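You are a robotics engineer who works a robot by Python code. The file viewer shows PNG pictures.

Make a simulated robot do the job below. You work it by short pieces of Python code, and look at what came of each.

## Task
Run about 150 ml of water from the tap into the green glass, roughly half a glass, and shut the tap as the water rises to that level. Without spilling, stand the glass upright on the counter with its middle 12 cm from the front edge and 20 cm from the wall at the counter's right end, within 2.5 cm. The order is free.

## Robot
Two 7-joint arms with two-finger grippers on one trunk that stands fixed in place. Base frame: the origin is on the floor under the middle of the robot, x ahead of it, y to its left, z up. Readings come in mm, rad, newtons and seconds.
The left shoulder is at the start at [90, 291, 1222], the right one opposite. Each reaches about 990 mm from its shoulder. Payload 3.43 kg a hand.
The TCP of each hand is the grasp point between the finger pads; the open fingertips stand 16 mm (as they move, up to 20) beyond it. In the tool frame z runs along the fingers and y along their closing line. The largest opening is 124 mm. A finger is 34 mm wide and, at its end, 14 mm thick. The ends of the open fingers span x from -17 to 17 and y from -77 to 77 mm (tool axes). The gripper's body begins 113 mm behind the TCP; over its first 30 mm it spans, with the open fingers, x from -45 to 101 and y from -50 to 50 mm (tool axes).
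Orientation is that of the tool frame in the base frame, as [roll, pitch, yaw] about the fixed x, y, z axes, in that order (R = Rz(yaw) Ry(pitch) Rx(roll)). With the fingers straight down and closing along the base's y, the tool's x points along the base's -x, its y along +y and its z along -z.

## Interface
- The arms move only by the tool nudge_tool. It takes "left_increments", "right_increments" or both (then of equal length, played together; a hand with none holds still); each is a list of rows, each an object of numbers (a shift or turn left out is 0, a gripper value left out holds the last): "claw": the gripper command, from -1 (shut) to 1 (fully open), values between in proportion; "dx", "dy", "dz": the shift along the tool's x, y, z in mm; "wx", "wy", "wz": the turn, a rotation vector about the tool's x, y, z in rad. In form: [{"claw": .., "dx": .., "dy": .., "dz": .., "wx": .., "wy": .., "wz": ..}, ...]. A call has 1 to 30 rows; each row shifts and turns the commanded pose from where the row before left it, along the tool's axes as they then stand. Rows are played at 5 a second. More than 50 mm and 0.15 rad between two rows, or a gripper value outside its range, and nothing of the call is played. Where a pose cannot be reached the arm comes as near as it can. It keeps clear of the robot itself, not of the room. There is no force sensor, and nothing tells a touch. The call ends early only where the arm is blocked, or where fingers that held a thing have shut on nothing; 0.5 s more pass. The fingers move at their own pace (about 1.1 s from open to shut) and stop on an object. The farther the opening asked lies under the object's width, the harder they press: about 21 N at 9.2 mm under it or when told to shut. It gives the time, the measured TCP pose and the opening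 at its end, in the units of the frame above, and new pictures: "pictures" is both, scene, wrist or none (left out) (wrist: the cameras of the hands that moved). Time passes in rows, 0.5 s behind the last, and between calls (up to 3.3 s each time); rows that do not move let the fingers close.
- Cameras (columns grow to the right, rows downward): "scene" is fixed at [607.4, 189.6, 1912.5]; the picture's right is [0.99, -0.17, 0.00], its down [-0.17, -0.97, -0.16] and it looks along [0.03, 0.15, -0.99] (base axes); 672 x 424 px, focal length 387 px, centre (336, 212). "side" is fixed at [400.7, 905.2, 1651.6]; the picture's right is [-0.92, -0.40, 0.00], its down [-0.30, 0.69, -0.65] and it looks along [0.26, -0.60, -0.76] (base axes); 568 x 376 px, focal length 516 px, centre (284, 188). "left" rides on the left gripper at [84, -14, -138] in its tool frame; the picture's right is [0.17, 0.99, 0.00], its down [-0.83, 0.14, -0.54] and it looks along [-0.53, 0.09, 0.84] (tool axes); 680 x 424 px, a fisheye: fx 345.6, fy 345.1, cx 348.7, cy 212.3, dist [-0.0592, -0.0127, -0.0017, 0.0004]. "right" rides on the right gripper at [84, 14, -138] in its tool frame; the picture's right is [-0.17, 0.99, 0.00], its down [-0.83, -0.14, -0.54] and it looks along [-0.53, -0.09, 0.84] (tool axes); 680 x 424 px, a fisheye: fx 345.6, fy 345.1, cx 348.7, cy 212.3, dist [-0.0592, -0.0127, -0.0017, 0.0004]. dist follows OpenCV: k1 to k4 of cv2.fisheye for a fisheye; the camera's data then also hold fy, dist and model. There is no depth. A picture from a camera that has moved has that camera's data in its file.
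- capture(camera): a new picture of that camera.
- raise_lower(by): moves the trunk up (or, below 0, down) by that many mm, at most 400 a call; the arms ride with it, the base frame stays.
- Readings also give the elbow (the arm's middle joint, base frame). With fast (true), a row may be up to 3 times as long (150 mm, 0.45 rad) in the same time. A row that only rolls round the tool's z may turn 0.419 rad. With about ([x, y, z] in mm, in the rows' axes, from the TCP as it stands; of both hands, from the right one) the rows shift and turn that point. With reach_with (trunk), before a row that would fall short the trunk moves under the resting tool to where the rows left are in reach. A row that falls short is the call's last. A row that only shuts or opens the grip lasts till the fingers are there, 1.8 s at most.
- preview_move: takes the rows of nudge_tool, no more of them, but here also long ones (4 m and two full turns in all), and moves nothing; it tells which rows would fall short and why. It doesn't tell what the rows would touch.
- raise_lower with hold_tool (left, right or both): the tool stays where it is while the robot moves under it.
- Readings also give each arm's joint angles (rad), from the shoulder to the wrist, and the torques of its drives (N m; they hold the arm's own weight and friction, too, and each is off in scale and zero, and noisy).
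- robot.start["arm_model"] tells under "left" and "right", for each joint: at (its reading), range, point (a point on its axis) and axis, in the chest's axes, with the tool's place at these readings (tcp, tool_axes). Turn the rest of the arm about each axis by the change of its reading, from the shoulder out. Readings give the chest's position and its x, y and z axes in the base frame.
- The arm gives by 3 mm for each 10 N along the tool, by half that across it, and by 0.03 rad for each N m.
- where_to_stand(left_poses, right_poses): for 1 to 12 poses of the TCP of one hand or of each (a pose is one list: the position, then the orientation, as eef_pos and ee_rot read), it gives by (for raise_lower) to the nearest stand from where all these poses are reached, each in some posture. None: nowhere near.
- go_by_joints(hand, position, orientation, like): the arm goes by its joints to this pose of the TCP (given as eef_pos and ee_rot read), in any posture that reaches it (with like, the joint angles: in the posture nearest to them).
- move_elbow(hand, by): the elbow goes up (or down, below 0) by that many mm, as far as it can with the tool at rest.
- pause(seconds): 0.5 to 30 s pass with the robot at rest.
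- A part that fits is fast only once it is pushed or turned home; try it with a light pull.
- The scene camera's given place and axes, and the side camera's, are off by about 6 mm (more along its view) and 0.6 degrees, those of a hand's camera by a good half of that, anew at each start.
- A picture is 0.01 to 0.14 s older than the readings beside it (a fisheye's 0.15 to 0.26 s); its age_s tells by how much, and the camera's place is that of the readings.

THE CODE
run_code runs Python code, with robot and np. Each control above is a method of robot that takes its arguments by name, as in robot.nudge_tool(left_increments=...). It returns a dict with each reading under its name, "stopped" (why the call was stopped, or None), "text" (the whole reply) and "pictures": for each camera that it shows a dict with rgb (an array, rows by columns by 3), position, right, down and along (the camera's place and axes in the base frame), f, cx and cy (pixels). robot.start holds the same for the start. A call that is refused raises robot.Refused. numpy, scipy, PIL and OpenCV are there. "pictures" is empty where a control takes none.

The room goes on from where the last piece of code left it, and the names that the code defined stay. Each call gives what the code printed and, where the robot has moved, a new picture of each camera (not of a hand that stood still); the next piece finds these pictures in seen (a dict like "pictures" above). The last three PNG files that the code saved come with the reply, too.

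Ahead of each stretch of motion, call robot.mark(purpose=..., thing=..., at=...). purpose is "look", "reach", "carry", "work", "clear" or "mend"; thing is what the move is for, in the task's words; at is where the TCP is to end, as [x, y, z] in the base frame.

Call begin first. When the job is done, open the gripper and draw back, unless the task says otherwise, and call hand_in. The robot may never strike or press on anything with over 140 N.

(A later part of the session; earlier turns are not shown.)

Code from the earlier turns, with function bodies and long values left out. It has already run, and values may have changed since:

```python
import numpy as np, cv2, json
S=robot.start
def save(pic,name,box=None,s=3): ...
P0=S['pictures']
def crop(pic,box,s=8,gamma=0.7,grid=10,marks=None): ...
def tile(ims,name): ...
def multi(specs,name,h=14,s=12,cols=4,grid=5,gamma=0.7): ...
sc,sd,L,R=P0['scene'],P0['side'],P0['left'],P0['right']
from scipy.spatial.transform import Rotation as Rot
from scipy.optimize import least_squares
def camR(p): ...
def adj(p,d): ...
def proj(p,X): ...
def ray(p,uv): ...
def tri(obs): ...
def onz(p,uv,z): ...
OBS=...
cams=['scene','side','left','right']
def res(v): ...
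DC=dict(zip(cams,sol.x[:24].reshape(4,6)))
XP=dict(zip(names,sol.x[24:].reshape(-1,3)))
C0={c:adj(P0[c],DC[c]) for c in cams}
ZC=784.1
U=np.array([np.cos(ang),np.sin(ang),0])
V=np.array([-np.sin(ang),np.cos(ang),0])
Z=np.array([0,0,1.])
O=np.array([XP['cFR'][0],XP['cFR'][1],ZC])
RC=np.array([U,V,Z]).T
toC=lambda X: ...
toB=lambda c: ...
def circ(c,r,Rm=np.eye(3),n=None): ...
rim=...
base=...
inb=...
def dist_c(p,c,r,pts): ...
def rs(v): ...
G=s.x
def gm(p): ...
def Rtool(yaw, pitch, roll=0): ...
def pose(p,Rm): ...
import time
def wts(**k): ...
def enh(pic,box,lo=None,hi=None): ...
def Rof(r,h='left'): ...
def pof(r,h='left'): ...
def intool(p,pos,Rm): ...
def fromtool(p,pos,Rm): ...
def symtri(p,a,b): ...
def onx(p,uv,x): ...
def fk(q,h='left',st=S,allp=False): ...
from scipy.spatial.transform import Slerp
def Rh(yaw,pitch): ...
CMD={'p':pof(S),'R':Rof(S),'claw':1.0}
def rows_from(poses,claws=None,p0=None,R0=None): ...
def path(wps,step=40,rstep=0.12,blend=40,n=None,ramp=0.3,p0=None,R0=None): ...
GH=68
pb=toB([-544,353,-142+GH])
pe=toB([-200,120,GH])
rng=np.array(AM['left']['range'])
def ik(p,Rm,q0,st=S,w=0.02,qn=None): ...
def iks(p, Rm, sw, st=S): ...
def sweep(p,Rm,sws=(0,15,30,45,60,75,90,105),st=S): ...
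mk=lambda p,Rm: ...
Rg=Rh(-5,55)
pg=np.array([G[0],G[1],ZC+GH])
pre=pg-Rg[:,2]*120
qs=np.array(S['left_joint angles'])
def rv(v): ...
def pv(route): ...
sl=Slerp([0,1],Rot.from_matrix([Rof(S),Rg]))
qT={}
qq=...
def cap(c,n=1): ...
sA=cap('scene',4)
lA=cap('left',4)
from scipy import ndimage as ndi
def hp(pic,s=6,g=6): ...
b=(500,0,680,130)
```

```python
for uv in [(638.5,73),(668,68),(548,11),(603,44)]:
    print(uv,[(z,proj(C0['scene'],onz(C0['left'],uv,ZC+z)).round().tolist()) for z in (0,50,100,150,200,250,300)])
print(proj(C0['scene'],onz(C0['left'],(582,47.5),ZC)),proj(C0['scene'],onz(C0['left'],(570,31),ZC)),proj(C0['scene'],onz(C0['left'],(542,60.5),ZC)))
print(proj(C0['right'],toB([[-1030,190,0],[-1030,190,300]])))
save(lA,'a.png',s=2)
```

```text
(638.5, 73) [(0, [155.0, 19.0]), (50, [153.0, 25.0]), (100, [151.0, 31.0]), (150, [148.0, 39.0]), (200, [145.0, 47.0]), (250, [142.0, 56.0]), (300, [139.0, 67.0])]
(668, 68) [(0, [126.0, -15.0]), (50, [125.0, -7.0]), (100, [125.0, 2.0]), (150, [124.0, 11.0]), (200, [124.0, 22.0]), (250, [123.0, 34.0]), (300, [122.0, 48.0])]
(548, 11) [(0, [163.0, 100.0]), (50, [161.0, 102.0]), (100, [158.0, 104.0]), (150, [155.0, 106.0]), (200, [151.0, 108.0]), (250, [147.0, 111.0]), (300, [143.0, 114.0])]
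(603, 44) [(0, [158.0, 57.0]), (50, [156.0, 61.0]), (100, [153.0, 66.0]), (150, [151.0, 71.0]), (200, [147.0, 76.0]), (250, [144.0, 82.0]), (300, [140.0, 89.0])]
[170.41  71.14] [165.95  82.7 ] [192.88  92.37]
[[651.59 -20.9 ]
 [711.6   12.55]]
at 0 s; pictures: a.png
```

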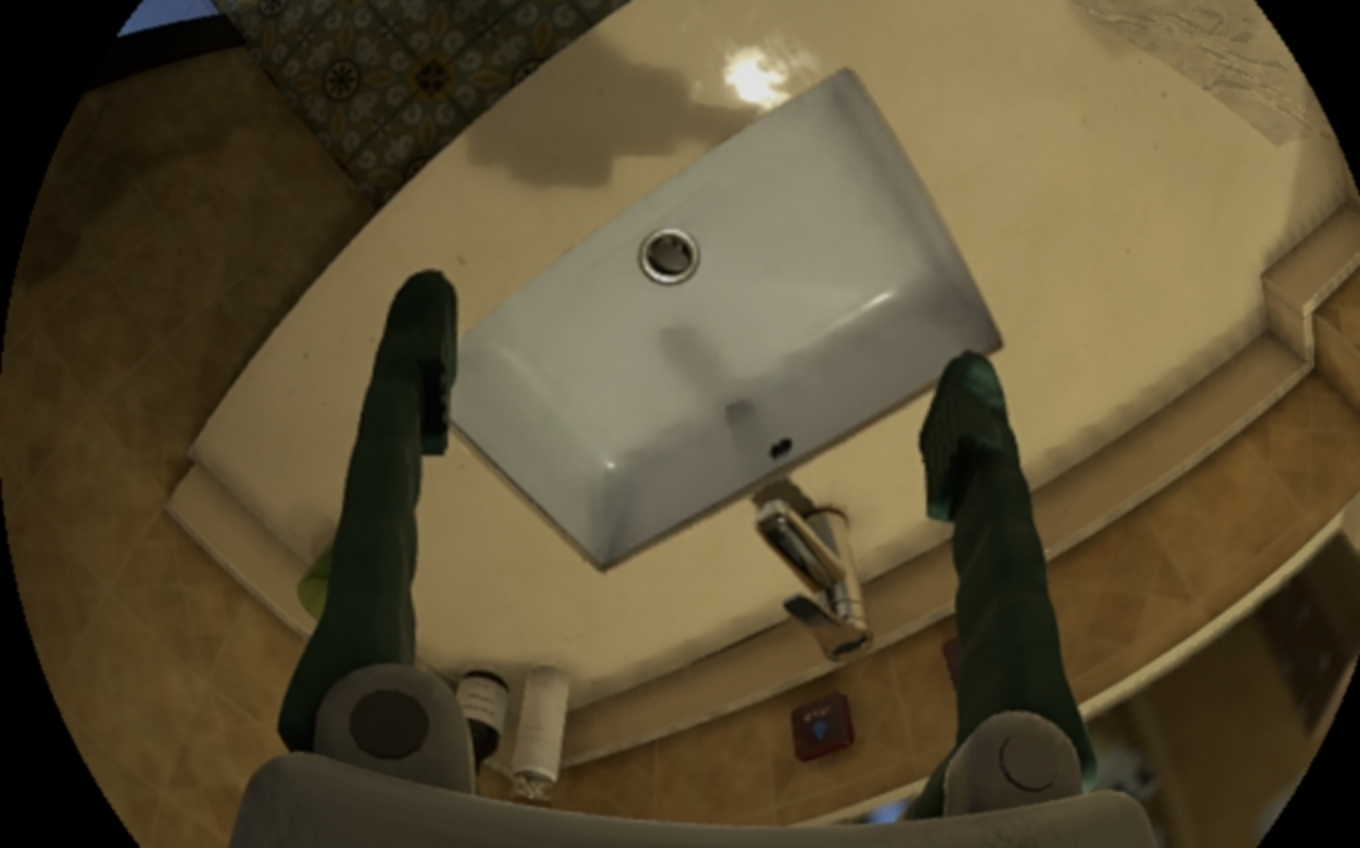

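```python
def jl(q0,q1,n=11,pr=True):
    a=fk(q0)[0];b=fk(q1)[0];d=(b-a)/np.linalg.norm(b-a)
    for t in np.linspace(0,1,n):
        P,RR,pts,_=fk(q0+(q1-q0)*t,allp=True)
        print('  ',toC(P).round(),'dev',round(np.linalg.norm(np.cross(P-a,d))),'wrist',toC(pts[5]).round(),'elb',toC(pts[3]).round())
def sweep2(p,Rm,q,sws):
    out={}
    for sw in sws:
        s=least_squares(iks(p,Rm,sw),q);q=s.x;out[sw]=q
        m=np.minimum(q-rng[:,0],rng[:,1]-q)
        print('  ',sw,q,'margin %.2f j%d'%(m.min(),m.argmin()+1),toC(fk(q,allp=True)[2][3]).round())
    return out
qo=np.array([2.1,0.44,-1.5,1.4,-1.2,-0.4,2.4])
for yaw in (-5,-20):
    Rm=Rh(yaw,55);print('pre',yaw);o=sweep2(pg-Rm[:,2]*120,Rm,qo,(135,120,105,90,75,60));jl(qs,o[105])
    print('pick');sweep2(pg,Rm,qo,(135,120,105,90,75,60))
for n,(p,Rm) in {'over':(toB([-400,270,GH+25]),Rh(15,55)),'in':(toB([-500,320,10]),Rh(35,55)),'basin':(pb,Rh(38,55)),'back':(toB([-550,300,10]),Rh(38,55)),'place':(pe,Rh(-10,55))}.items():
    print(n);sweep2(p,Rm,qo,(120,105,90,75,60,45,30))
```

```text
pre -5
   135 [ 2.56  0.39 -2.28  1.67 -0.76 -0.22  2.74] margin 0.26 j7 [-550.  111.  569.]
   120 [ 2.39  0.49 -1.97  1.64 -0.97 -0.33  2.6 ] margin 0.40 j7 [-569.  136.  514.]
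   105 [ 2.19  0.53 -1.65  1.61 -1.16 -0.45  2.48] margin 0.30 j5 [-579.  148.  454.]
   90 [ 1.99  0.53 -1.32  1.57 -1.34 -0.6   2.37] margin 0.13 j5 [-578.  145.  395.]
   75 [ 1.81  0.47 -1.01  1.54 -1.51 -0.76  2.28] margin -0.04 j5 [-568.  131.  341.]
   60 [ 1.67  0.37 -0.72  1.49 -1.67 -0.93  2.21] margin -0.21 j5 [-549.  107.  296.]
   [-654.  120.  369.] dev 0 wrist [-654.  119.  614.] elb [-918.   -2.  677.]
   [-659.  157.  337.] dev 48 wrist [-699.  156.  579.] elb [-959.   12.  617.]
   [-648.  187.  295.] dev 91 wrist [-721.  188.  529.] elb [-978.   32.  553.]
   [-618.  209.  249.] dev 125 wrist [-715.  212.  474.] elb [-975.   56.  490.]
   [-569.  222.  204.] dev 145 wrist [-682.  229.  422.] elb [-950.   83.  436.]
   [-504.  224.  168.] dev 149 wrist [-625.  234.  380.] elb [-907.  111.  395.]
   [-431.  217.  142.] dev 138 wrist [-553.  227.  354.] elb [-849.  137.  371.]
   [-356.  205.  128.] dev 114 wrist [-476.  207.  342.] elb [-782.  156.  366.]
   [-287.  192.  127.] dev 84 wrist [-400.  175.  343.] elb [-711.  166.  380.]
   [-224.  184.  138.] dev 47 wrist [-333.  136.  353.] elb [-642.  164.  411.]
   [-170.  185.  166.] dev 0 wrist [-278.   95.  367.] elb [-579.  148.  454.]
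pick
   135 [ 2.29  0.28 -2.27  1.28 -0.63 -0.19  2.56] margin 0.30 j3 [-498.  106.  476.]
   120 [ 2.16  0.36 -1.97  1.25 -0.79 -0.3   2.36] margin 0.59 j3 [-519.  121.  434.]
   105 [ 2.01  0.41 -1.67  1.23 -0.91 -0.44  2.18] margin 0.56 j5 [-535.  126.  389.]
   90 [ 1.86  0.41 -1.36  1.2  -1.   -0.6   2.  ] margin 0.47 j5 [-543.  121.  343.]
   75 [ 1.71  0.38 -1.07  1.19 -1.05 -0.76  1.82] margin 0.42 j5 [-546.  108.  300.]
   60 [ 1.58  0.32 -0.8   1.18 -1.07 -0.93  1.62] margin 0.40 j5 [-544.   87.  261.]
pre -20
   135 [ 2.59  0.48 -2.37  1.66 -0.54 -0.09  2.4 ] margin 0.19 j3 [-588.  125.  572.]
   120 [ 2.42  0.6  -2.05  1.64 -0.77 -0.18  2.25] margin 0.52 j3 [-611.  149.  517.]
   105 [ 2.2   0.65 -1.69  1.61 -0.98 -0.29  2.12] margin 0.48 j5 [-622.  160.  456.]
   90 [ 1.98  0.65 -1.32  1.58 -1.17 -0.42  2.  ] margin 0.29 j5 [-622.  158.  396.]
   75 [ 1.79  0.58 -0.98  1.54 -1.35 -0.57  1.89] margin 0.11 j5 [-610.  145.  340.]
   60 [ 1.64  0.48 -0.68  1.5  -1.52 -0.74  1.8 ] margin -0.05 j5 [-589.  123.  294.]
   [-654.  120.  369.] dev 0 wrist [-654.  119.  614.] elb [-918.   -2.  677.]
   [-656.  155.  340.] dev 43 wrist [-698.  156.  581.] elb [-959.   10.  621.]
   [-644.  184.  302.] dev 82 wrist [-721.  187.  535.] elb [-979.   27.  561.]
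   [-614.  207.  261.] dev 112 wrist [-719.  213.  482.] elb [-979.   49.  501.]
   [-566.  221.  221.] dev 129 wrist [-691.  231.  431.] elb [-959.   75.  449.]
   [-504.  227.  187.] dev 131 wrist [-640.  240.  390.] elb [-922.  103.  409.]
   [-433.  223.  162.] dev 119 wrist [-574.  238.  361.] elb [-871.  129.  384.]
   [-361.  214.  147.] dev 97 wrist [-501.  225.  347.] elb [-811.  151.  378.]
   [-292.  203.  142.] dev 69 wrist [-429.  202.  345.] elb [-746.  165.  389.]
   [-232.  197.  147.] dev 38 wrist [-363.  173.  353.] elb [-682.  168.  416.]
   [-180.  200.  166.] dev 0 wrist [-307.  141.  367.] elb [-622.  160.  456.]
pick
   135 [ 2.31  0.34 -2.32  1.29 -0.46 -0.05  2.29] margin 0.24 j3 [-520.  119.  479.]
   120 [ 2.17  0.43 -2.01  1.26 -0.64 -0.15  2.08] margin 0.56 j3 [-543.  133.  436.]
   105 [ 2.01  0.47 -1.68  1.23 -0.8  -0.27  1.89] margin 0.66 j5 [-558.  137.  390.]
   90 [ 1.85  0.47 -1.36  1.2  -0.93 -0.41  1.71] margin 0.54 j5 [-565.  131.  344.]
   75 [ 1.7   0.43 -1.05  1.17 -1.02 -0.57  1.53] margin 0.45 j5 [-564.  116.  301.]
   60 [ 1.58  0.37 -0.76  1.15 -1.08 -0.74  1.35] margin 0.39 j5 [-558.   95.  263.]
over
   120 [ 2.39  0.95 -2.17  1.95 -0.92 -0.57  2.72] margin 0.28 j7 [-743.  165.  482.]
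   105 [ 2.05  1.03 -1.67  1.93 -1.13 -0.65  2.62] margin 0.33 j5 [-766.  164.  414.]
   90 [ 1.68  1.   -1.15  1.91 -1.34 -0.75  2.53] margin 0.13 j5 [-772.  153.  346.]
   75 [ 1.4   0.9  -0.72  1.88 -1.54 -0.86  2.46] margin -0.07 j5 [-761.  134.  283.]
   60 [ 1.25  0.74 -0.41  1.85 -1.75 -0.98  2.42] margin -0.29 j5 [-734.  109.  230.]
   45 [ 1.19  0.57 -0.17  1.81 -1.99 -1.1   2.42] margin -0.53 j5 [-695.   82.  192.]
   30 [ 1.2   0.41  0.    1.76 -2.3  -1.22  2.53] margin -0.83 j5 [-645.   58.  171.]
in
   120 [ 2.13  1.06 -2.07  1.82 -0.91 -0.71  2.84] margin 0.16 j7 [-781.  162.  421.]
   105 [ 1.73  1.11 -1.51  1.8  -1.06 -0.81  2.7 ] margin 0.30 j7 [-809.  148.  361.]
   90 [ 1.33  1.07 -0.95  1.78 -1.2  -0.92  2.56] margin 0.27 j5 [-822.  126.  300.]
   75 [ 1.08  0.94 -0.53  1.77 -1.32 -1.04  2.42] margin 0.14 j5 [-818.   98.  242.]
   60 [ 0.94  0.79 -0.22  1.75 -1.43 -1.16  2.28] margin 0.04 j5 [-800.   67.  191.]
   45 [ 0.88  0.62  0.02  1.74 -1.5  -1.29  2.11] margin -0.03 j5 [-771.   34.  149.]
   30 [ 0.85  0.45  0.23  1.74 -1.47 -1.42  1.85] margin -0.00 j5 [-736.   -2.  116.]
basin
   120 [ 1.61  0.71 -2.08  1.02 -3.49 -2.65  5.75] margin -2.75 j7 [-683.  131.  268.]
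   105 [ 1.5   0.74 -1.78  1.04 -3.54 -2.56  5.55] margin -2.55 j7 [-699.  121.  249.]
   90 [ 1.37  0.73 -1.46  1.04 -3.57 -2.46  5.34] margin -2.33 j7 [-709.  108.  227.]
   75 [ 1.26  0.69 -1.15  1.05 -3.57 -2.36  5.1 ] margin -2.11 j5 [-711.   92.  204.]
   60 [ 1.18  0.62 -0.84  1.04 -3.55 -2.27  4.83] margin -2.08 j5 [-704.   76.  183.]
   45 [ 1.14  0.54 -0.54  1.02 -3.47 -2.18  4.5 ] margin -2.01 j5 [-689.   60.  167.]
   30 [ 1.12  0.45 -0.21  0.99 -3.33 -2.12  4.05] margin -1.86 j5 [-668.   48.  157.]
back
   120 [ 2.13  1.17 -2.09  1.94 -0.94 -0.77  2.89] margin 0.11 j7 [-822.  152.  421.]
   105 [ 1.6   1.22 -1.39  1.92 -1.11 -0.86  2.76] margin 0.24 j7 [-851.  133.  359.]
   90 [ 1.13  1.14 -0.75  1.91 -1.26 -0.95  2.64] margin 0.20 j5 [-862.  108.  295.]
   75 [ 0.9   0.98 -0.35  1.89 -1.42 -1.06  2.53] margin 0.05 j5 [-855.   78.  236.]
   60 [ 0.81  0.8  -0.08  1.86 -1.57 -1.17  2.42] margin -0.10 j5 [-832.   47.  183.]
   45 [ 0.79  0.62  0.13  1.84 -1.73 -1.29  2.33] margin -0.26 j5 [-794.   18.  142.]
   30 [ 0.84  0.45  0.31  1.8  -1.95 -1.42  2.31] margin -0.48 j5 [-743.   -3.  116.]
place
   120 [ 2.25  0.5  -2.06  1.81 -0.83 -0.54  2.6 ] margin 0.40 j7 [-569.  144.  463.]
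   105 [ 2.04  0.57 -1.74  1.79 -1.01 -0.63  2.47] margin 0.46 j5 [-593.  151.  400.]
   90 [ 1.81  0.58 -1.4   1.77 -1.18 -0.74  2.35] margin 0.29 j5 [-607.  143.  336.]
   75 [ 1.6   0.53 -1.08  1.74 -1.34 -0.87  2.23] margin 0.13 j5 [-610.  121.  276.]
   60 [ 1.43  0.44 -0.79  1.72 -1.49 -1.    2.13] margin -0.03 j5 [-602.   89.  224.]
   45 [ 1.31  0.31 -0.53  1.69 -1.65 -1.14  2.04] margin -0.18 j5 [-584.   49.  183.]
   30 [ 1.23  0.16 -0.3   1.65 -1.83 -1.29  1.99] margin -0.36 j5 [-557.    5.  157.]
at 0 s; pictures: none, as the robot has not moved
```

```python
Rg=Rh(-15,55);pre=pg-Rg[:,2]*115
q=sweep2(pre,Rg,qo,(112,))[112]
def show(r):
    print('t',r['clock'],'stopped',r['stopped'],'pos',pof(r),'C',toC(pof(r)),'gap',r['left_finger_gap'])
    print(' err',pof(r)-CMD['p'],'rot err deg',np.degrees(Rot.from_matrix(CMD['R'].T@Rof(r)).as_rotvec()))
    print(' q',r['left_joint angles'],'tau',r['left_joint torques'],'elb',toC(r['left_elbow']).round(),'chest',r['chest position'])
robot.mark(purpose='reach',thing='the green glass',at=[float(x) for x in pg])
ps=pose(pre,Rg)
r=robot.go_by_joints(hand='left',position=ps[:3],orientation=ps[3:],like=[float(x) for x in q])
CMD.update(p=pre.copy(),R=Rg.copy());show(r);r1=r
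```

```text
112 [ 2.29  0.6  -1.84  1.62 -0.93 -0.29  2.29] margin 0.53 j5 [-604.  153.  482.]
t 5.5 stopped None pos [758.3 208.5 945.3] C [-173.24  195.34  161.2 ] gap 124.2
 err [ 0.15 -1.49 -1.  ] rot err deg [-0.29  0.22 -0.2 ]
 q [2.278, 0.592, -1.84, 1.613, -0.934, -0.3, 2.286] tau [26.96, 0.81, 11.0, -0.11, 0.85, -0.67, 0.1] elb [-600.  154.  483.] chest [71.9, -0.4, 1235.8]
at 6 s; pictures: scene, left, side
```

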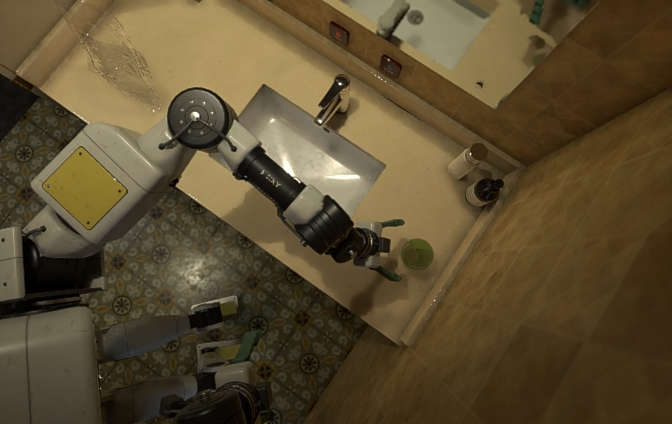

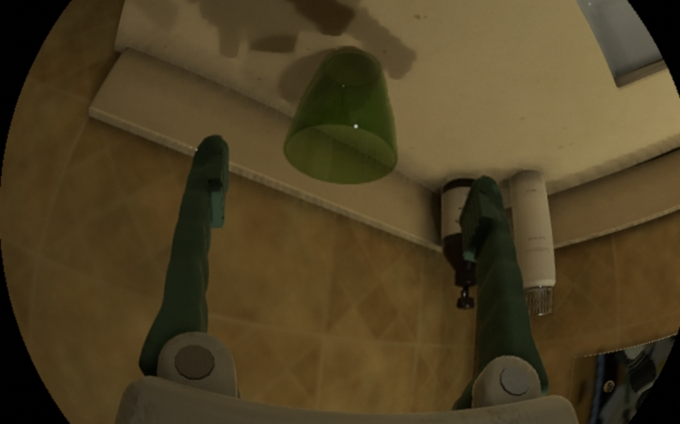

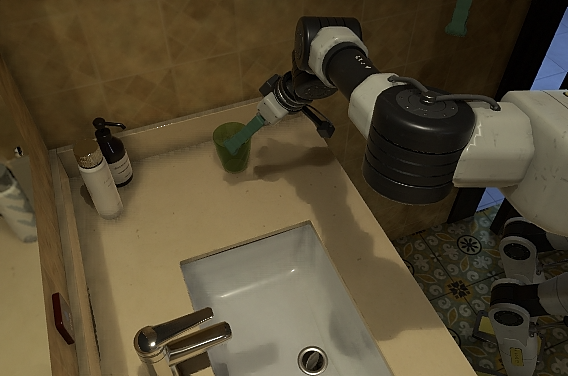

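```python
P1=dict(seen);L1=cap('left',4);c1=adj(L1,DC['left'])
print(intool(L1,pof(r1),Rof(r1))['position'])
b=(270,30,410,195)
mk=np.r_[gm(c1)]
tile([crop(L1,b,7,gamma=0.6,marks=mk)],'a.png')
print({k:proj(c1,XP[k]) for k in ('sBR','cFR','upF','upB')})
multi([(L1,p) for p in [(617,86),(116,49),(90,113),(442,250)]],'b.png',gamma=0.6)
tile([crop(sc,(20,0,200,130),4),crop(P1['scene'],(20,0,200,130),4)],'c.png')
```

```text
[  84.69  -13.65 -139.21]
{'sBR': array([621.  ,  88.83]), 'cFR': array([110.46,  50.82]), 'upF': array([ 85.51, 117.84]), 'upB': array([478.26, 265.77])}
at 6 s; pictures: a.png, b.png, c.png
```

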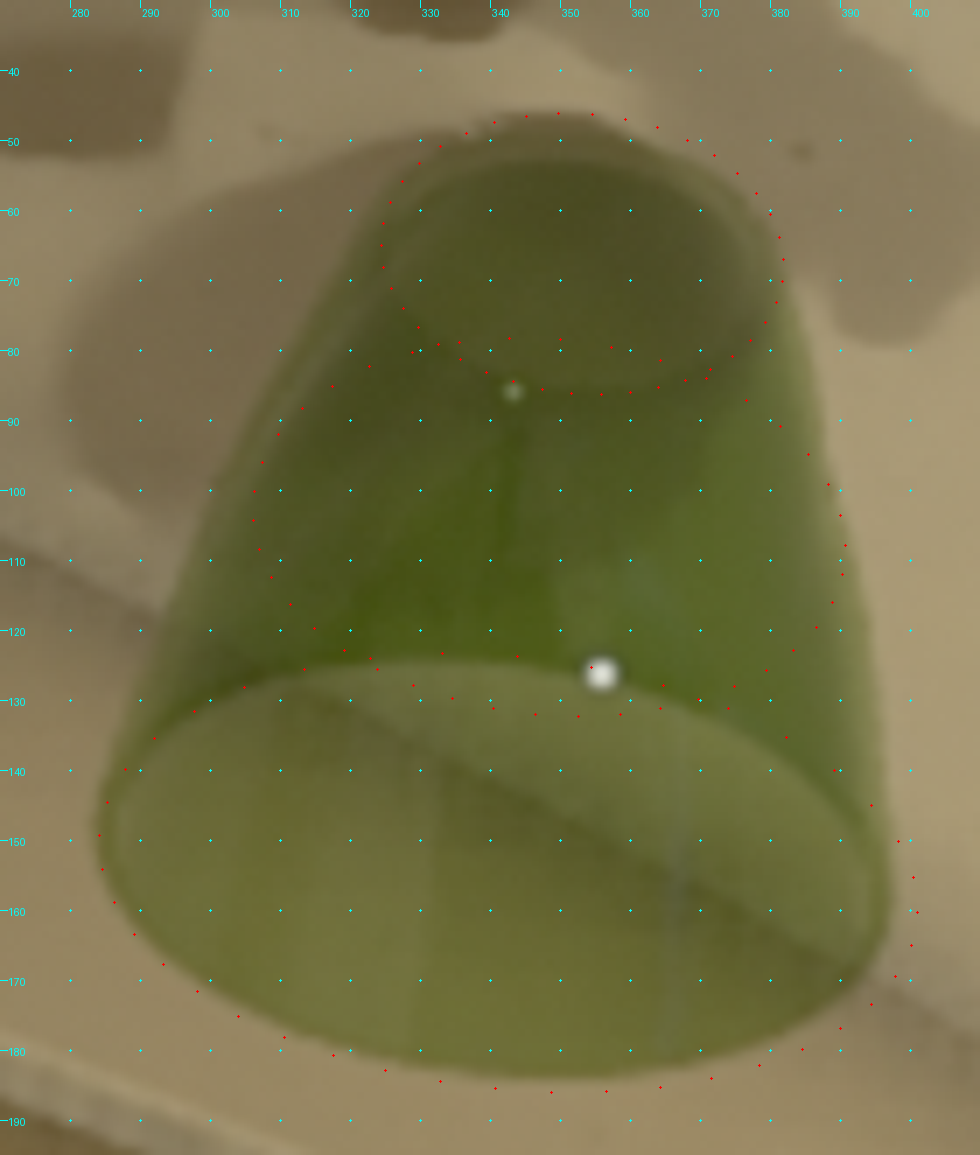

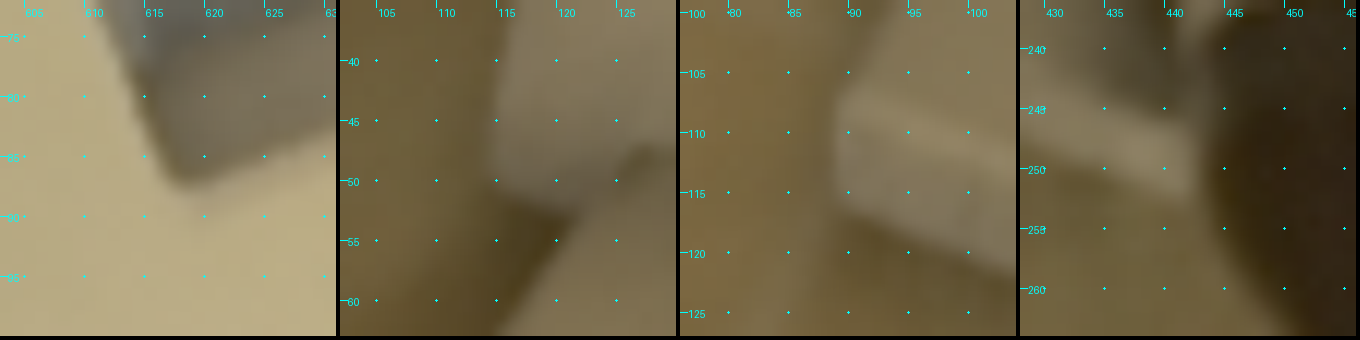

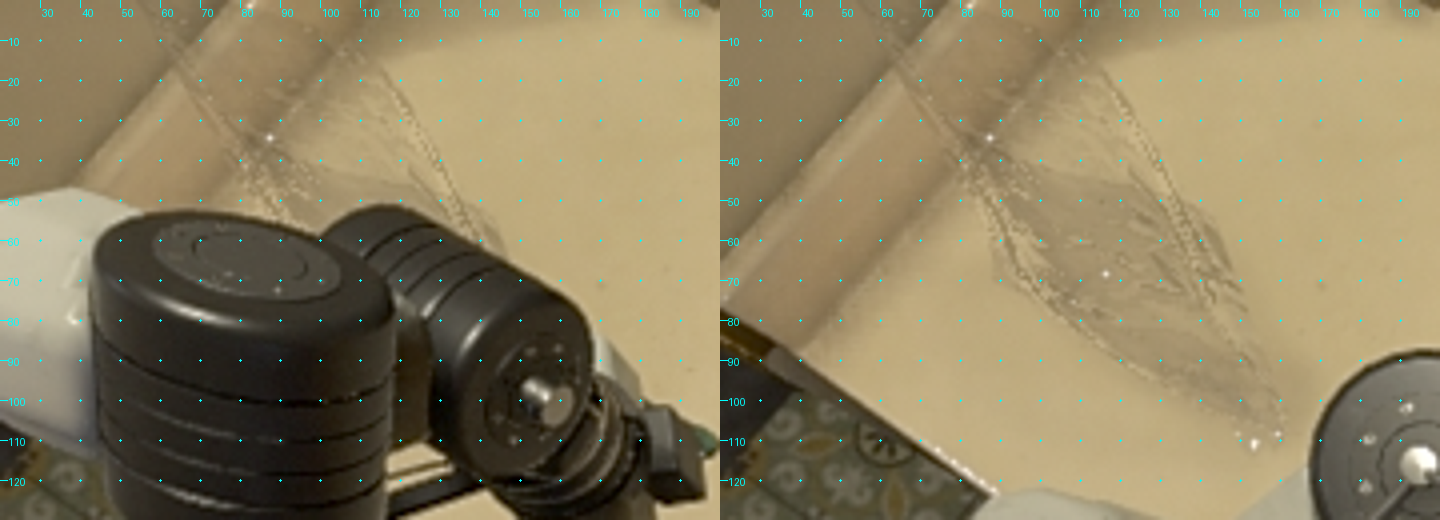

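```python
VIEWS={'scene':('scene',P0['scene']),'side':('side',P0['side']),'left':('left',P0['left']),'right':('right',P0['right']),'L1':('left',L1)}
OBS.pop('upF2',None)
OBS['sBR']['L1']=(617.3,88.3);OBS['cFR']['L1']=(114,50.5);OBS['upF']['L1']=(88.6,116.3)
OBS['dot1']={'scene':(170.3,71.3),'left':(582,47.5)};OBS['dot2']={'scene':(192.6,92.5),'left':(542,60.5)}
rim['L1']=[(282.9,148),(397.9,159),(348,184.2),(330,124.0),(300,172.7),(380,179.8),(392,170.3),(310,125.3),(370,130),(320,180.8),(288,162)]
base['L1']=[(349,46),(335,49.5),(366,50),(376,56.5),(328,54)]
inb['L1']=[(350,52.5),(355,86),(326.5,68),(377,71),(335,57),(368,58)]
def BA(extra=None):
    global DC,XP,CV,G,DV
    names=list(OBS);vn=list(VIEWS);hv=[v for v in vn if VIEWS[v][0] in('left','right')]
    X0=np.array([tri([(adj(VIEWS[c][1],DC[VIEWS[c][0]]),uv) for c,uv in OBS[k].items()])[0] for k in names])
    def un(v):
        D=dict(zip(cams,v[:24].reshape(4,6)));g=v[24:32];E=dict(zip(hv,v[32:32+6*len(hv)].reshape(-1,6)));X=v[32+6*len(hv):].reshape(-1,3)
        C={n:adj(VIEWS[n][1],D[VIEWS[n][0]]+E.get(n,0)) for n in vn};return D,g,E,X,C
    def res(v):
        D,g,E,X,C=un(v);r=[]
        for j,k in enumerate(names):
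            for c,uv in OBS[k].items(): r+=list((proj(C[c],X[j])-uv)/0.5)
        for i,c in enumerate(cams):
            s=1 if i<2 else 0.55
            r+=list(D[c][:3]/(np.array([4,4,7])*s))+list(D[c][3:]/(0.007*s))
        for e in E.values(): r+=list(e[:3]/0.7)+list(e[3:]/0.001)
        r+=[(X[names.index(k),2]-g[7])/0.5 for k in ['sBL','sFL','sBR','sFR','cFR','dot1','dot2']]
        for c in rim:r+=list(np.array(dist_c(C[c],[g[0],g[1],g[7]+g[2]],g[3],rim[c]))/0.7)
        for c in base:r+=list(np.array(dist_c(C[c],[g[0],g[1],g[7]],g[4],base[c]))/1.2)
        for c in inb:r+=list(np.array(dist_c(C[c],[g[0],g[1],g[7]+g[5]],g[6],inb[c]))/1.2)
        return np.array(r)
    x0=np.r_[np.concatenate([DC[c] for c in cams]),G[:7],ZC,np.zeros(6*len(hv)),X0.ravel()]
    sol=least_squares(res,x0,x_scale='jac',loss='soft_l1',max_nfev=25)
    DC,G,DV,X,CV=un(sol.x);XP=dict(zip(names,X))
    for c in cams: print(c,DC[c][:3],np.degrees(DC[c][3:]))
    print({k:v[:3] for k,v in DV.items()});print('G',G,'cost',sol.cost)
    for k,o in OBS.items(): print(k,XP[k],toC(XP[k]),np.array([np.linalg.norm(proj(CV[c],XP[k])-uv) for c,uv in o.items()]))
t=time.time();BA();print(time.time()-t)
# outer profile from the silhouette
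def prof(c,uv,g0):
    o,d=ray(c,uv);o=o-g0;t=np.linspace(100,500,4001);X=o+t[:,None]*d;rr=np.hypot(X[:,0],X[:,1])
    sl=np.interp(X[:,2],[0,30,60,98],[0,7.5,12.5,17]);i=(rr-sl).argmin();return round(X[i,2],1),round(rr[i],1)
g0=np.array([G[0],G[1],G[7]])
for uv in [(322,60),(316,70),(310,80),(305,90),(300.3,100),(295.8,110),(291.8,120),(288,130),(284.5,140),(383,70),(386,80),(387.7,90),(390,100),(392.7,110),(394.6,120),(395.5,130),(396.5,140)]: print(uv,prof(CV['L1'],uv,g0))
b=(270,30,410,195)
q=dict(L1);a=L1['rgb'];gch=(a[...,1]-a[...,2])/(a.sum(2)+1);q['rgb']=np.repeat(((gch-0.08)*700)[...,None],3,2).clip(0,255)
tile([crop(q,b,6,gamma=1),crop(enh(L1,b,0,90),b,6,gamma=1)],'a.png')
```

```text
scene [ 0.87  4.21 -5.52] [-0.38 -0.08 -0.04]
side [ 1.33  1.28 -8.  ] [ 0.2   0.17 -0.15]
left [1.43 1.89 2.9 ] [-0.18  0.31  0.01]
right [-1.55  0.18  0.07] [-0.07 -0.49 -0.42]
{'left': array([0.  , 0.05, 0.3 ]), 'right': array([-0.13,  0.02,  0.  ]), 'L1': array([ 0.12,  0.1 , -0.21])}
G [828.59 190.89 100.75  42.71  25.79   5.2   22.5  776.72] cost 21.003973138572665
sBL [481.16 797.06 776.79] [-784.41  418.21   -7.31] [0.5  0.1  0.26]
sFL [279.86 593.94 776.72] [-784.37  132.24   -7.38] [0.34 0.14 0.07]
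sBR [811.86 470.9  776.75] [-319.93  419.4    -7.35] [0.06 0.54 0.67 0.36 0.08]
sFR [611.04 267.11 776.68] [-319.08  133.29   -7.42] [0.28 0.2 ]
drain [508.56 493.59 624.67] [-551.31  221.98 -159.43] [0.16 0.03 0.06]
ovf [651.07 630.4  731.  ] [-546.41  419.48  -53.1 ] [0.33 0.22 0.31]
cold [843.13 700.64 933.45] [-459.47  604.57  149.35] [0.15 0.07 0.23]
cFR [751.01 -57.08 776.61] [ 8.56  1.59 -7.49] [0.56 0.5  0.09 0.22 0.45]
upF [762.48 -43.99 861.28] [ 7.49 18.97 77.18] [0.38 0.37 0.05 0.23 0.09]
upB [1184.02  378.55  859.13] [  9.38 615.82  75.03] [0.01 0.01]
dot1 [195.49 888.3  776.72] [-1051.52   281.89    -7.38] [0.11 0.09]
dot2 [257.23 805.45 776.73] [-949.35  266.53   -7.37] [0.1  0.06]
4.660719156265259
(322, 60) (np.float64(7.2), np.float64(28.9))
(316, 70) (np.float64(22.4), np.float64(32.1))
(310, 80) (np.float64(33.6), np.float64(34.6))
(305, 90) (np.float64(46.4), np.float64(36.7))
(300.3, 100) (np.float64(58.3), np.float64(38.6))
(295.8, 110) (np.float64(68.1), np.float64(40.0))
(291.8, 120) (np.float64(78.6), np.float64(41.3))
(288, 130) (np.float64(88.4), np.float64(42.3))
(284.5, 140) (np.float64(97.8), np.float64(43.2))
(383, 70) (np.float64(11.1), np.float64(29.8))
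(386, 80) (np.float64(24.5), np.float64(32.7))
(387.7, 90) (np.float64(34.1), np.float64(33.8))
(390, 100) (np.float64(45.9), np.float64(35.9))
(392.7, 110) (np.float64(57.1), np.float64(38.3))
(394.6, 120) (np.float64(66.3), np.float64(39.8))
(395.5, 130) (np.float64(76.1), np.float64(40.6))
(396.5, 140) (np.float64(85.6), np.float64(41.5))
at 6 s; pictures: a.png
```

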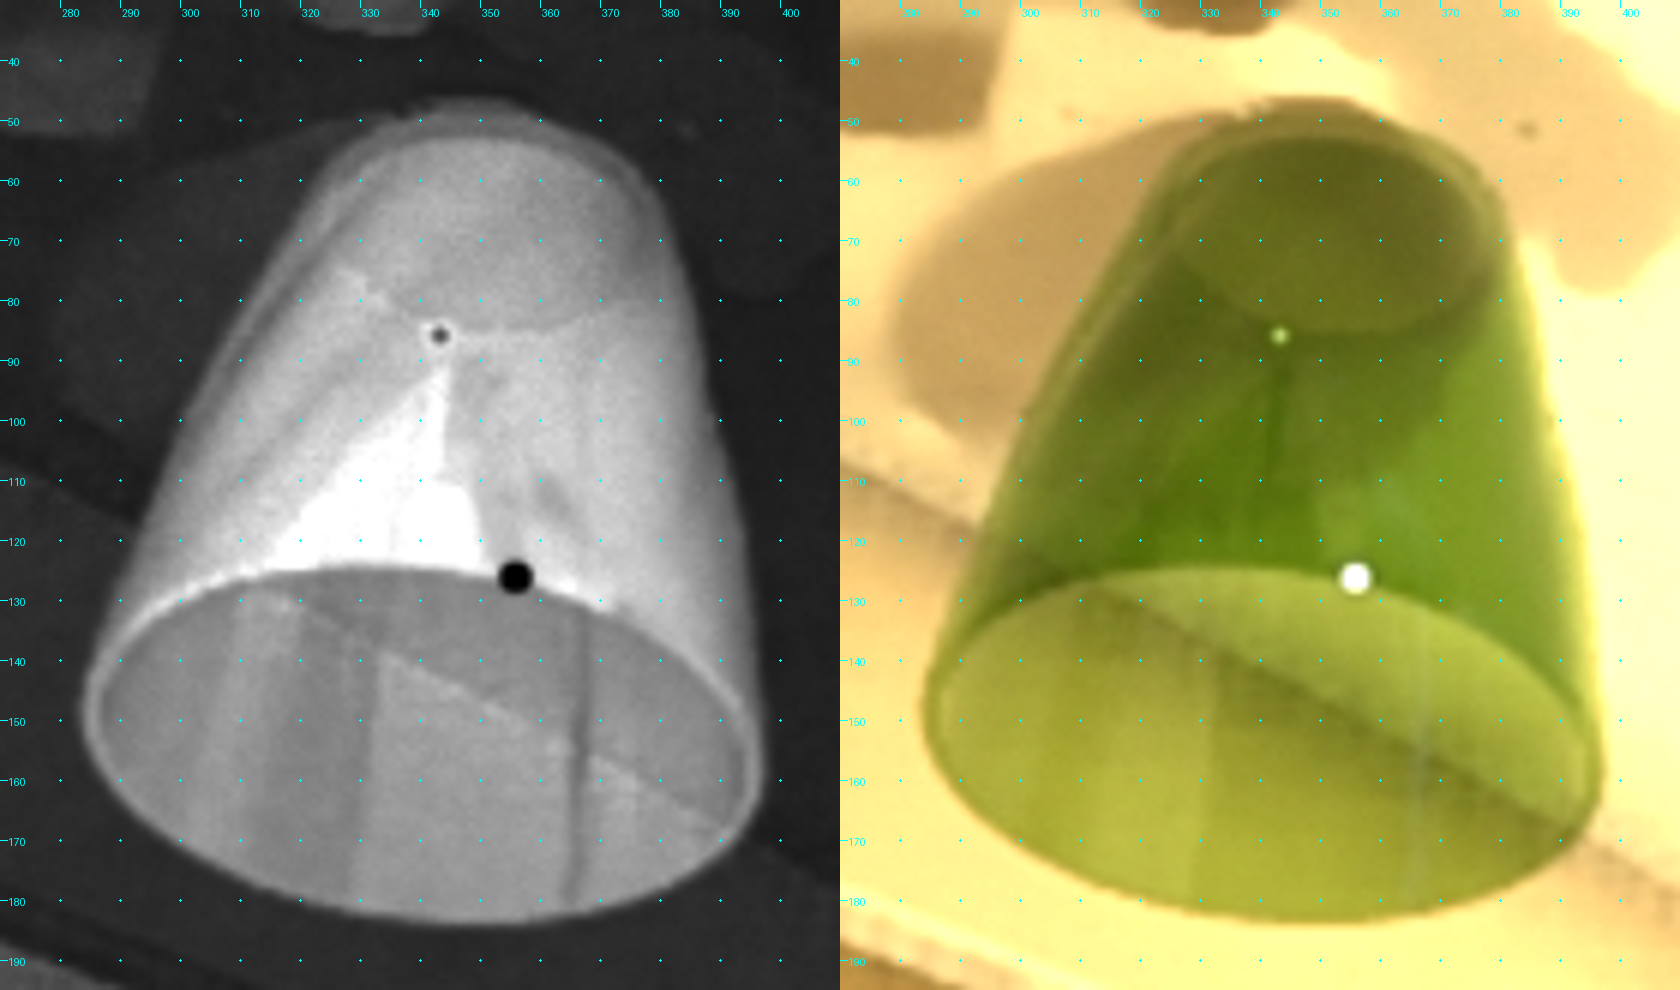

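```python
def reframe():
    global ZC,O,U,V,RC,C0
    ZC=G[7];u=(XP['sBR']-XP['sBL'])+(XP['sFR']-XP['sFL']);v=(XP['sBR']-XP['sFR'])+(XP['sBL']-XP['sFL'])+XP['upB']-XP['upF']
    ang=(np.arctan2(u[1],u[0])+np.arctan2(v[1],v[0])-np.pi/2)/2;print('ang',np.degrees(ang))
    U=np.array([np.cos(ang),np.sin(ang),0]);V=np.array([-np.sin(ang),np.cos(ang),0]);RC=np.array([U,V,Z]).T
    O=np.array([XP['cFR'][0],XP['cFR'][1],ZC]);C0={c:CV[c] for c in cams}
reframe()
def play(poses,claws=None,pictures=None,**k):
    rows=rows_from(poses,claws)
    if pictures:k['pictures']=pictures
    r=robot.nudge_tool(left_increments=rows,**k)
    CMD.update(p=poses[-1][0].copy(),R=poses[-1][1].copy());show(r);return r
cl=lambda gap:gap/62-1
pg=np.array([G[0]-1,G[1],ZC+GH])
ps=path([(pg,Rg)],step=25)
print(len(ps),pv(ps))
r2=play(ps)
```

```text
ang -44.70569810240299
8 every row is in reach
t 7.4 stopped None pos [827.6 191.4 845. ] C [-120.36  230.49   68.28] gap 124.2
 err [0.01 0.51 0.28] rot err deg [-0.29  0.22 -0.2 ]
 q [2.101, 0.407, -1.902, 1.213, -0.724, -0.232, 2.101] tau [29.08, 1.33, 9.52, -0.48, 1.19, -0.57, 0.02] elb [-543.  127.  426.] chest [73.2, -0.1, 1232.2]
at 7 s; pictures: scene, left, side
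```

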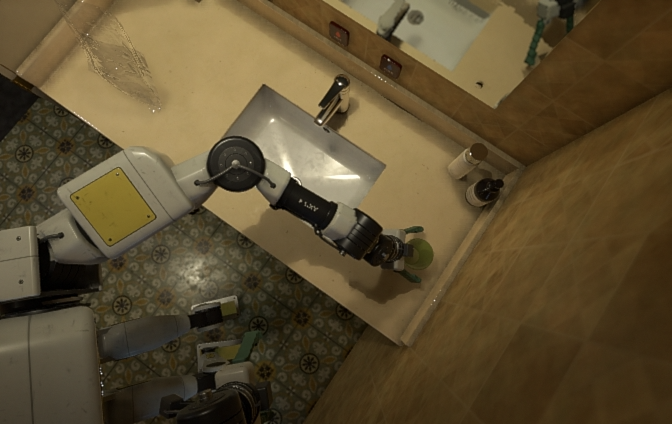

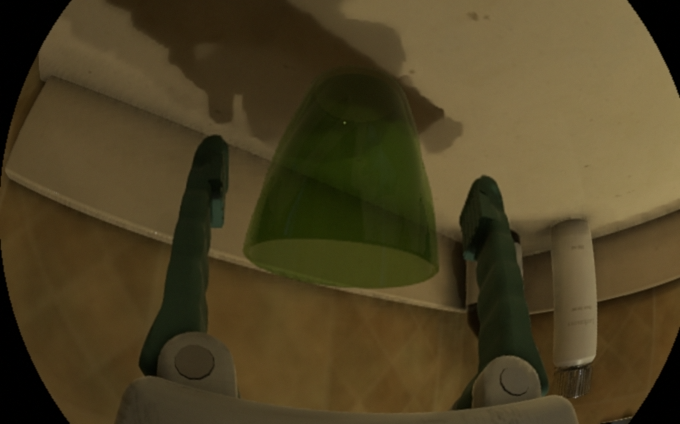

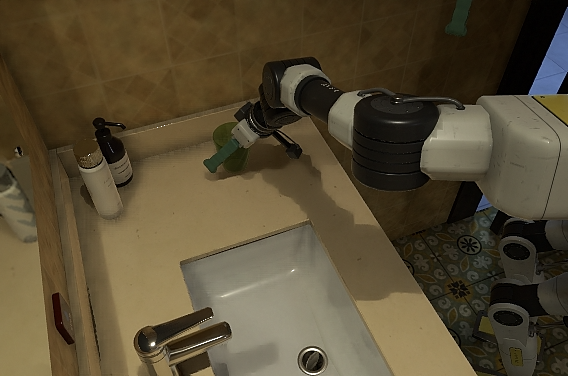

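```python
P2=dict(seen);L2=cap('left',6);c2=adj(L2,DC['left'])
print(intool(L2,pof(r2),Rof(r2))['position'])
b=(235,55,450,300)
def green(p,k=700,o=0.08):
    q=dict(p);a=np.asarray(p['rgb'],np.float32);gch=(a[...,1]-a[...,2])/(a.sum(2)+1);q['rgb']=np.repeat(((gch-o)*k)[...,None],3,2).clip(0,255);return q
crop(enh(L2,b,0,75),b,5,gamma=1,marks=gm(c2)).save('a.png')
crop(green(L2),b,5,gamma=1).save('b.png')
print({k:proj(c2,XP[k]) for k in ('cFR','upF')})
tile([crop(L2,(25,55,65,95),10,gamma=0.5,grid=5),crop(L2,(0,155,40,195),10,gamma=0.5,grid=5)],'c.png')
```

```text
[  83.23  -15.18 -138.44]
{'cFR': array([40.46, 78.46]), 'upF': array([  7.81, 176.42])}
at 7 s; pictures: a.png, b.png, c.png
```

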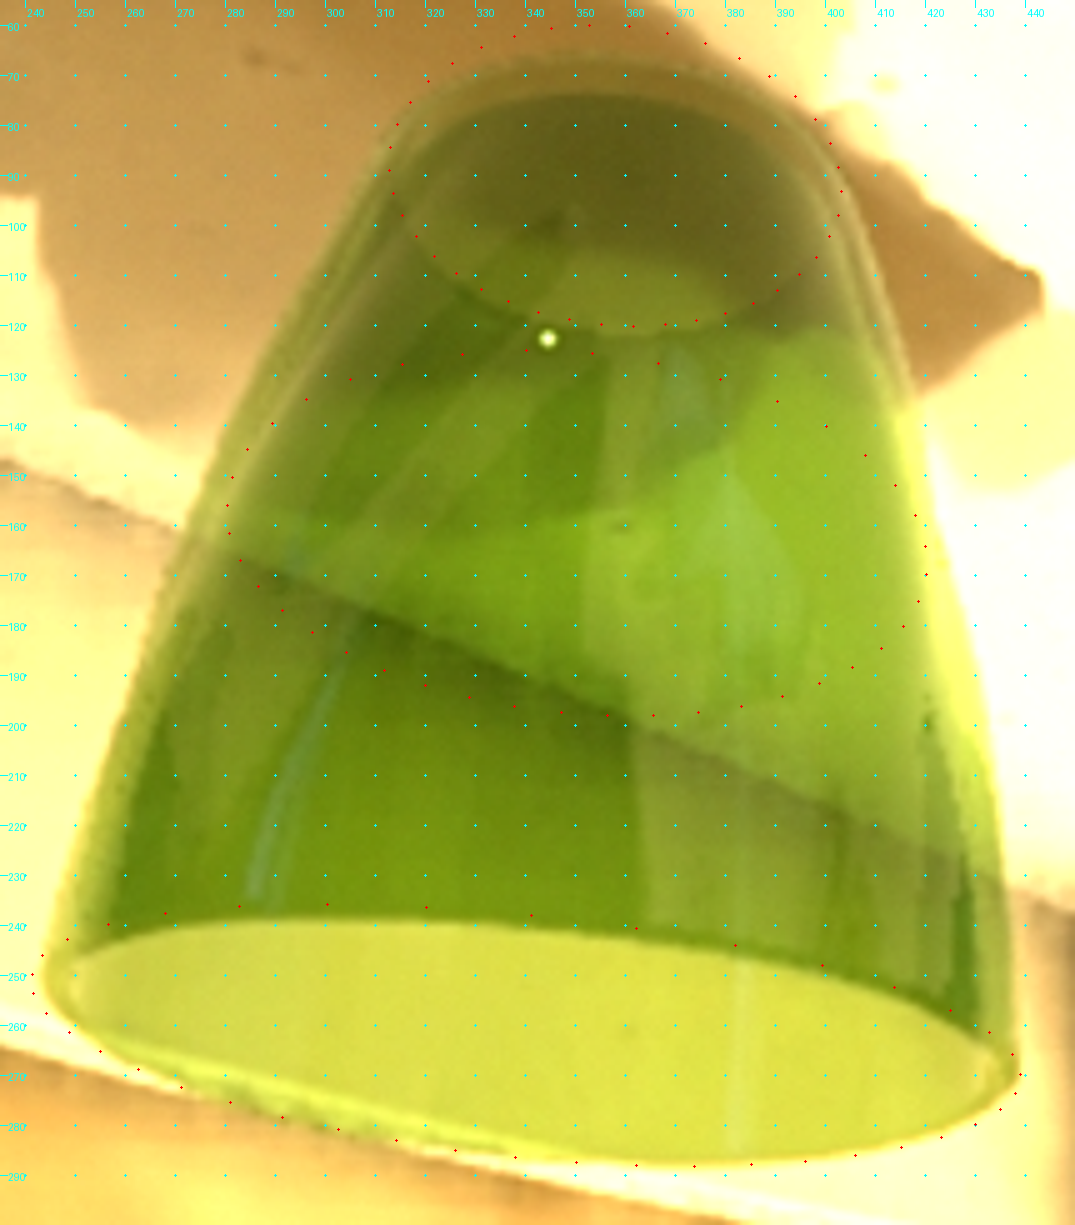

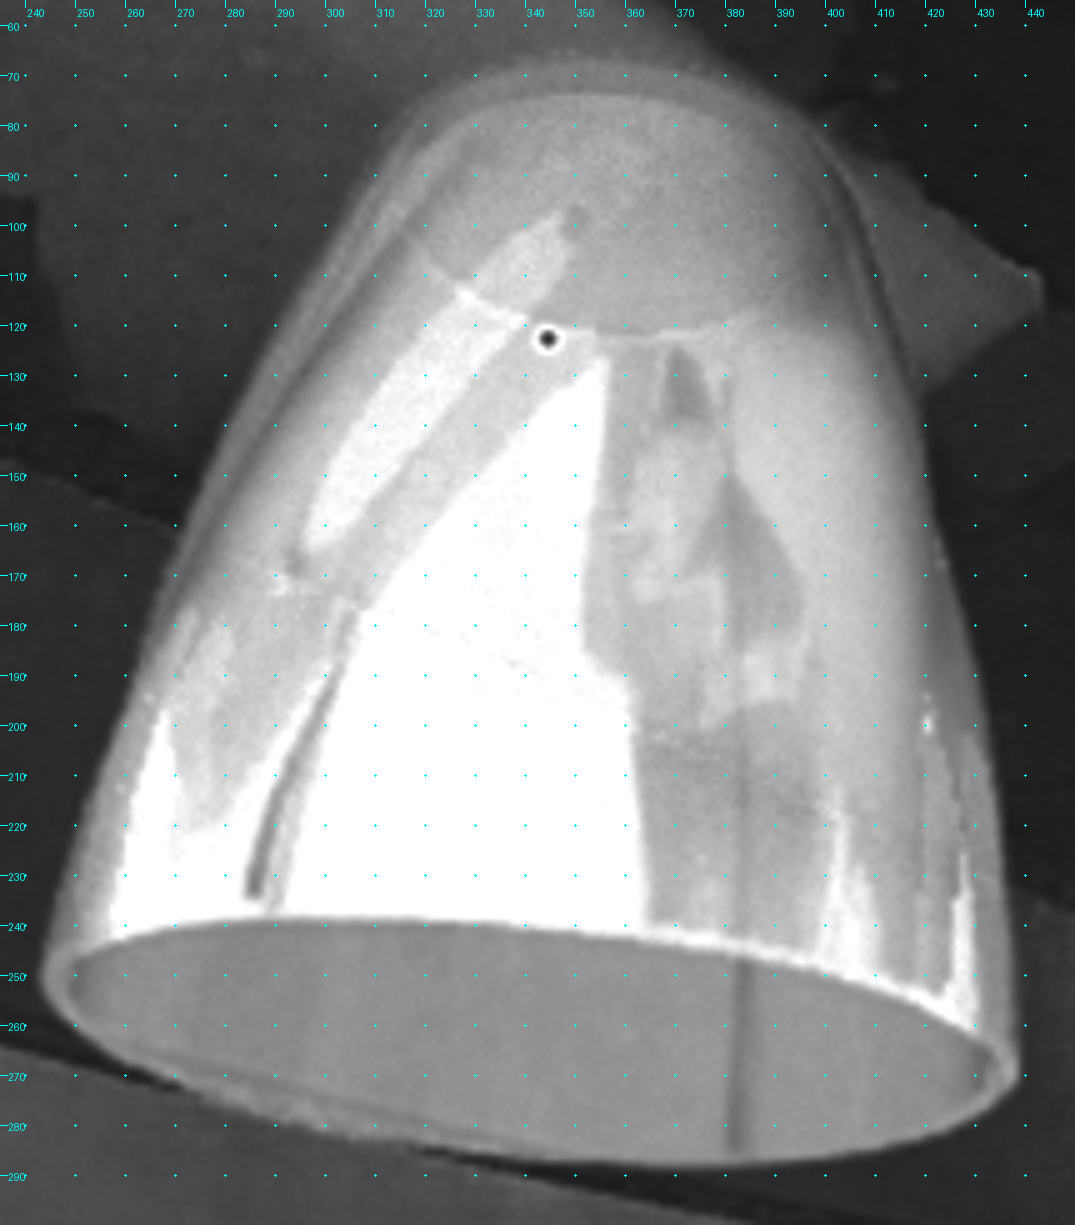

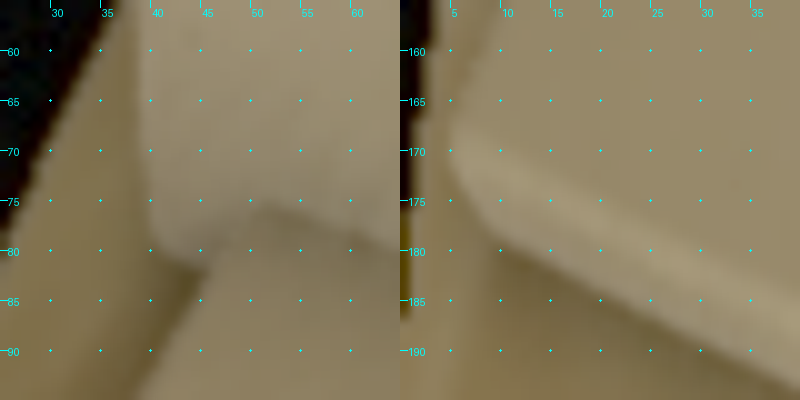

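```python
VIEWS['L2']=('left',L2)
OBS['cFR']['L2']=(40.3,79.7);OBS['upF']['L2']=(9,178.3)
rim['L2']=[(243.3,251),(438.9,269),(370,288),(320,284),(270,270.8),(410,285.2),(430,278),(252,261.5),(300,237.6),(340,239),(380,243.6),(410,250.8),(270,238.8)]
base['L1']=[(349,48.3),(335,50.3),(366,50.8),(376,57),(328,54.5)]
base['L2']=[(355,66.3),(335,68.7),(375,68.6),(388,74),(323,74)]
inb['L2']=[(352,73.7),(362,122),(330,77.5),(380,78),(330,114.5),(385,118),(314,97),(401,103)]
BA();reframe()
g0=np.array([G[0],G[1],G[7]])
print('glass in tool',(g0+[0,0,GH]-CMD['p'])@CMD['R'])
print([prof(CV['L2'],uv,g0) for uv in [(309,90),(303,100),(292,120),(281,140),(272.3,160),(264.5,180),(257.5,200),(251,220),(245.3,240)]])
print([prof(CV['L2'],uv,g0) for uv in [(404,90),(408,100),(414.5,120),(419,140),(423.3,160),(429.3,180),(433.8,200),(436,220),(437.7,240)]])
print('inner',[prof(CV['L2'],uv,g0) for uv in [(308.5,100),(297.5,120),(286.5,140),(278,160),(249,252),(402.5,100),(409,120),(433,268)]])
```

```text
scene [ 1.16  4.16 -7.16] [-0.33 -0.07 -0.03]
side [ 0.58  1.53 -9.62] [ 0.2   0.15 -0.16]
left [1.57 1.46 2.04] [-0.32  0.39  0.08]
right [-2.04  0.37  0.12] [-0.08 -0.4  -0.36]
{'left': array([0.03, 0.05, 0.32]), 'right': array([-0.16,  0.04,  0.  ]), 'L1': array([0.21, 0.4 , 0.15]), 'L2': array([-0.11, -0.29, -0.45])}
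G [830.2  191.3   99.54  42.99  25.58   2.9   22.78 777.33] cost 35.55676596647872
sBL [481.75 798.73 777.4 ] [-793.4   418.84    0.68] [0.52 0.11 0.29]
sFL [280.08 595.11 777.32] [-793.5   132.25    0.6 ] [0.39 0.16 0.11]
sBR [812.4 472.1 777.3] [-328.63  419.3     0.58] [0.17 0.49 0.55 0.33 0.18]
sFR [611.62 268.17 777.27] [-327.87  133.12    0.55] [0.31 0.24]
drain [509.08 494.96 625.23] [-560.29  222.17 -151.49] [0.15 0.06 0.03]
ovf [651.82 631.73 731.75] [-555.05  419.78  -44.97] [0.34 0.21 0.29]
cold [843.95 701.65 934.82] [-467.69  604.63  158.09] [0.15 0.04 0.2 ]
cFR [750.95 -56.26 777.13] [-0.62  0.55  0.41] [0.27 0.39 0.2  0.44 0.83 0.21]
upF [763.12 -43.63 861.31] [-0.86 18.08 84.59] [0.52 0.36 0.07 0.21 0.39 0.27]
upB [1185.65  379.48  859.06] [  1.81 616.04  82.33] [0.03 0.03]
dot1 [195.63 889.99 777.33] [-1060.96   282.43     0.61] [0.09 0.07]
dot2 [257.44 806.98 777.34] [-958.63  266.91    0.61] [0.07 0.04]
ang -44.7137060745436
glass in tool [-2.33  1.07  0.89]
[(np.float64(8.7), np.float64(28.9)), (np.float64(17.0), np.float64(30.8)), (np.float64(30.2), np.float64(33.7)), (np.float64(43.7), np.float64(36.9)), (np.float64(55.6), np.float64(38.8)), (np.float64(66.1), np.float64(40.2)), (np.float64(76.3), np.float64(41.4)), (np.float64(86.0), np.float64(42.4)), (np.float64(95.2), np.float64(43.2))]
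[(np.float64(-5.3), np.float64(26.4)), (np.float64(9.0), np.float64(29.4)), (np.float64(23.5), np.float64(32.6)), (np.float64(34.8), np.float64(34.3)), (np.float64(46.6), np.float64(36.2)), (np.float64(57.8), np.float64(38.9)), (np.float64(67.7), np.float64(40.7)), (np.float64(77.3), np.float64(41.6)), (np.float64(86.6), np.float64(42.3))]
inner [(np.float64(15.3), np.float64(27.8)), (np.float64(30.0), np.float64(31.1)), (np.float64(42.5), np.float64(34.1)), (np.float64(54.5), np.float64(36.1)), (np.float64(99.5), np.float64(40.7)), (np.float64(7.9), np.float64(26.2)), (np.float64(22.6), np.float64(29.6)), (np.float64(98.4), np.float64(40.4))]
at 7 s; pictures: none, as the robot has not moved
```

```python
ZI=np.array([4,8,15,23,30,43,55,67,77,99.5]);RI=np.array([23.5,26,27.8,29.6,31.1,33.7,36,37.8,39,40.6])
ZO=np.array([0,9,17,30,44,56,67,77,86,99.5]);RO=np.array([25.6,29.2,31,33.7,36.4,38.7,40.4,41.5,42.3,43])
def vol(h):
    z=np.linspace(4,h,400);return np.trapezoid(np.pi*np.interp(z,ZI,RI)**2,z)/1000
print([(h,round(vol(h))) for h in (20,30,40,45,50,54,58,62,99.5)])
T={'levtip':{'scene':(321,107.3),'side':(212,311.5),'left':(395,298.8),'right':(663,192.5)},
'spouttip_top':{'scene':(317.8,123.3),'side':(229.5,328),'left':(385,259),'right':(642,169)},
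'cap':{'scene':(342,82),'side':(147.5,338.5),'left':(423,323),'right':(666,211)},
'spoutbase_top':{'side':(167.5,351),'left':(416,293),'right':(653,196)},
'spoutbase_lowL':{'side':(169.5,366),'left':(422,287)},
'sh1':{'side':(278,352),'left':(338,163),'right':(561,111)},
'sh2c':{'scene':(332.7,148),'left':(369,205.5),'right':(588.5,143)}}
for k,o in T.items():
    X,e=tri([(C0[c],uv) for c,uv in o.items()]);print(k,X,toC(X),e)
r3=play([(CMD['p'],CMD['R'])],[-1])
wp=[(toB([-128,231,102]),Rh(-14,55)),(toB([-385,275,102]),Rh(16,55)),(toB([-440,300,35]),Rh(27,55))]
print(pv(wp+[(toB([-480,320,-15]),Rh(33,55)),(toB([-551,355,-55]),Rh(40,55)),(toB([-551,358,-80]),Rh(40,52))]))
```

```text
[(20, 36), (30, 65), (40, 97), (45, 115), (50, 133), (54, 149), (58, 166), (62, 183), (99.5, 363)]
levtip [640.61 614.07 947.16] [-550.04  398.72  169.83] [0.24 0.63 0.72 0.12]
spouttip_top [625.72 599.77 874.59] [-550.56  378.08   97.26] [0.5  1.11 0.78 0.48]
cap [710.26 684.45 930.72] [-550.06  497.74  153.4 ] [0.36 2.29 0.58 1.56]
spoutbase_top [696.88 673.33 876.1 ] [-551.74  480.42   98.77] [0.92 1.54 0.74]
spoutbase_lowL [687.43 686.97 864.25] [-568.05  483.47   86.92] [1.03 0.88]
sh1 [583.14 509.78 630.53] [-517.5   284.17 -146.8 ] [1.36 1.99 0.91]
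sh2c [664.84 595.46 651.39] [-519.73  402.55 -125.94] [0.32 0.28 0.32]
t 8.7 stopped None pos [827.6 190.9 844.9] C [-119.43  229.57   67.57] gap 84.2
 err [0.01 0.01 0.18] rot err deg [-0.28  0.22 -0.1 ]
 q [2.101, 0.407, -1.902, 1.213, -0.724, -0.234, 2.101] tau [29.33, 1.76, 9.52, -0.34, 1.06, -0.45, 0.08] elb [-542.  124.  426.] chest [73.3, -0.2, 1232.2]
every row is in reach
at 9 s; pictures: scene, left, side
```

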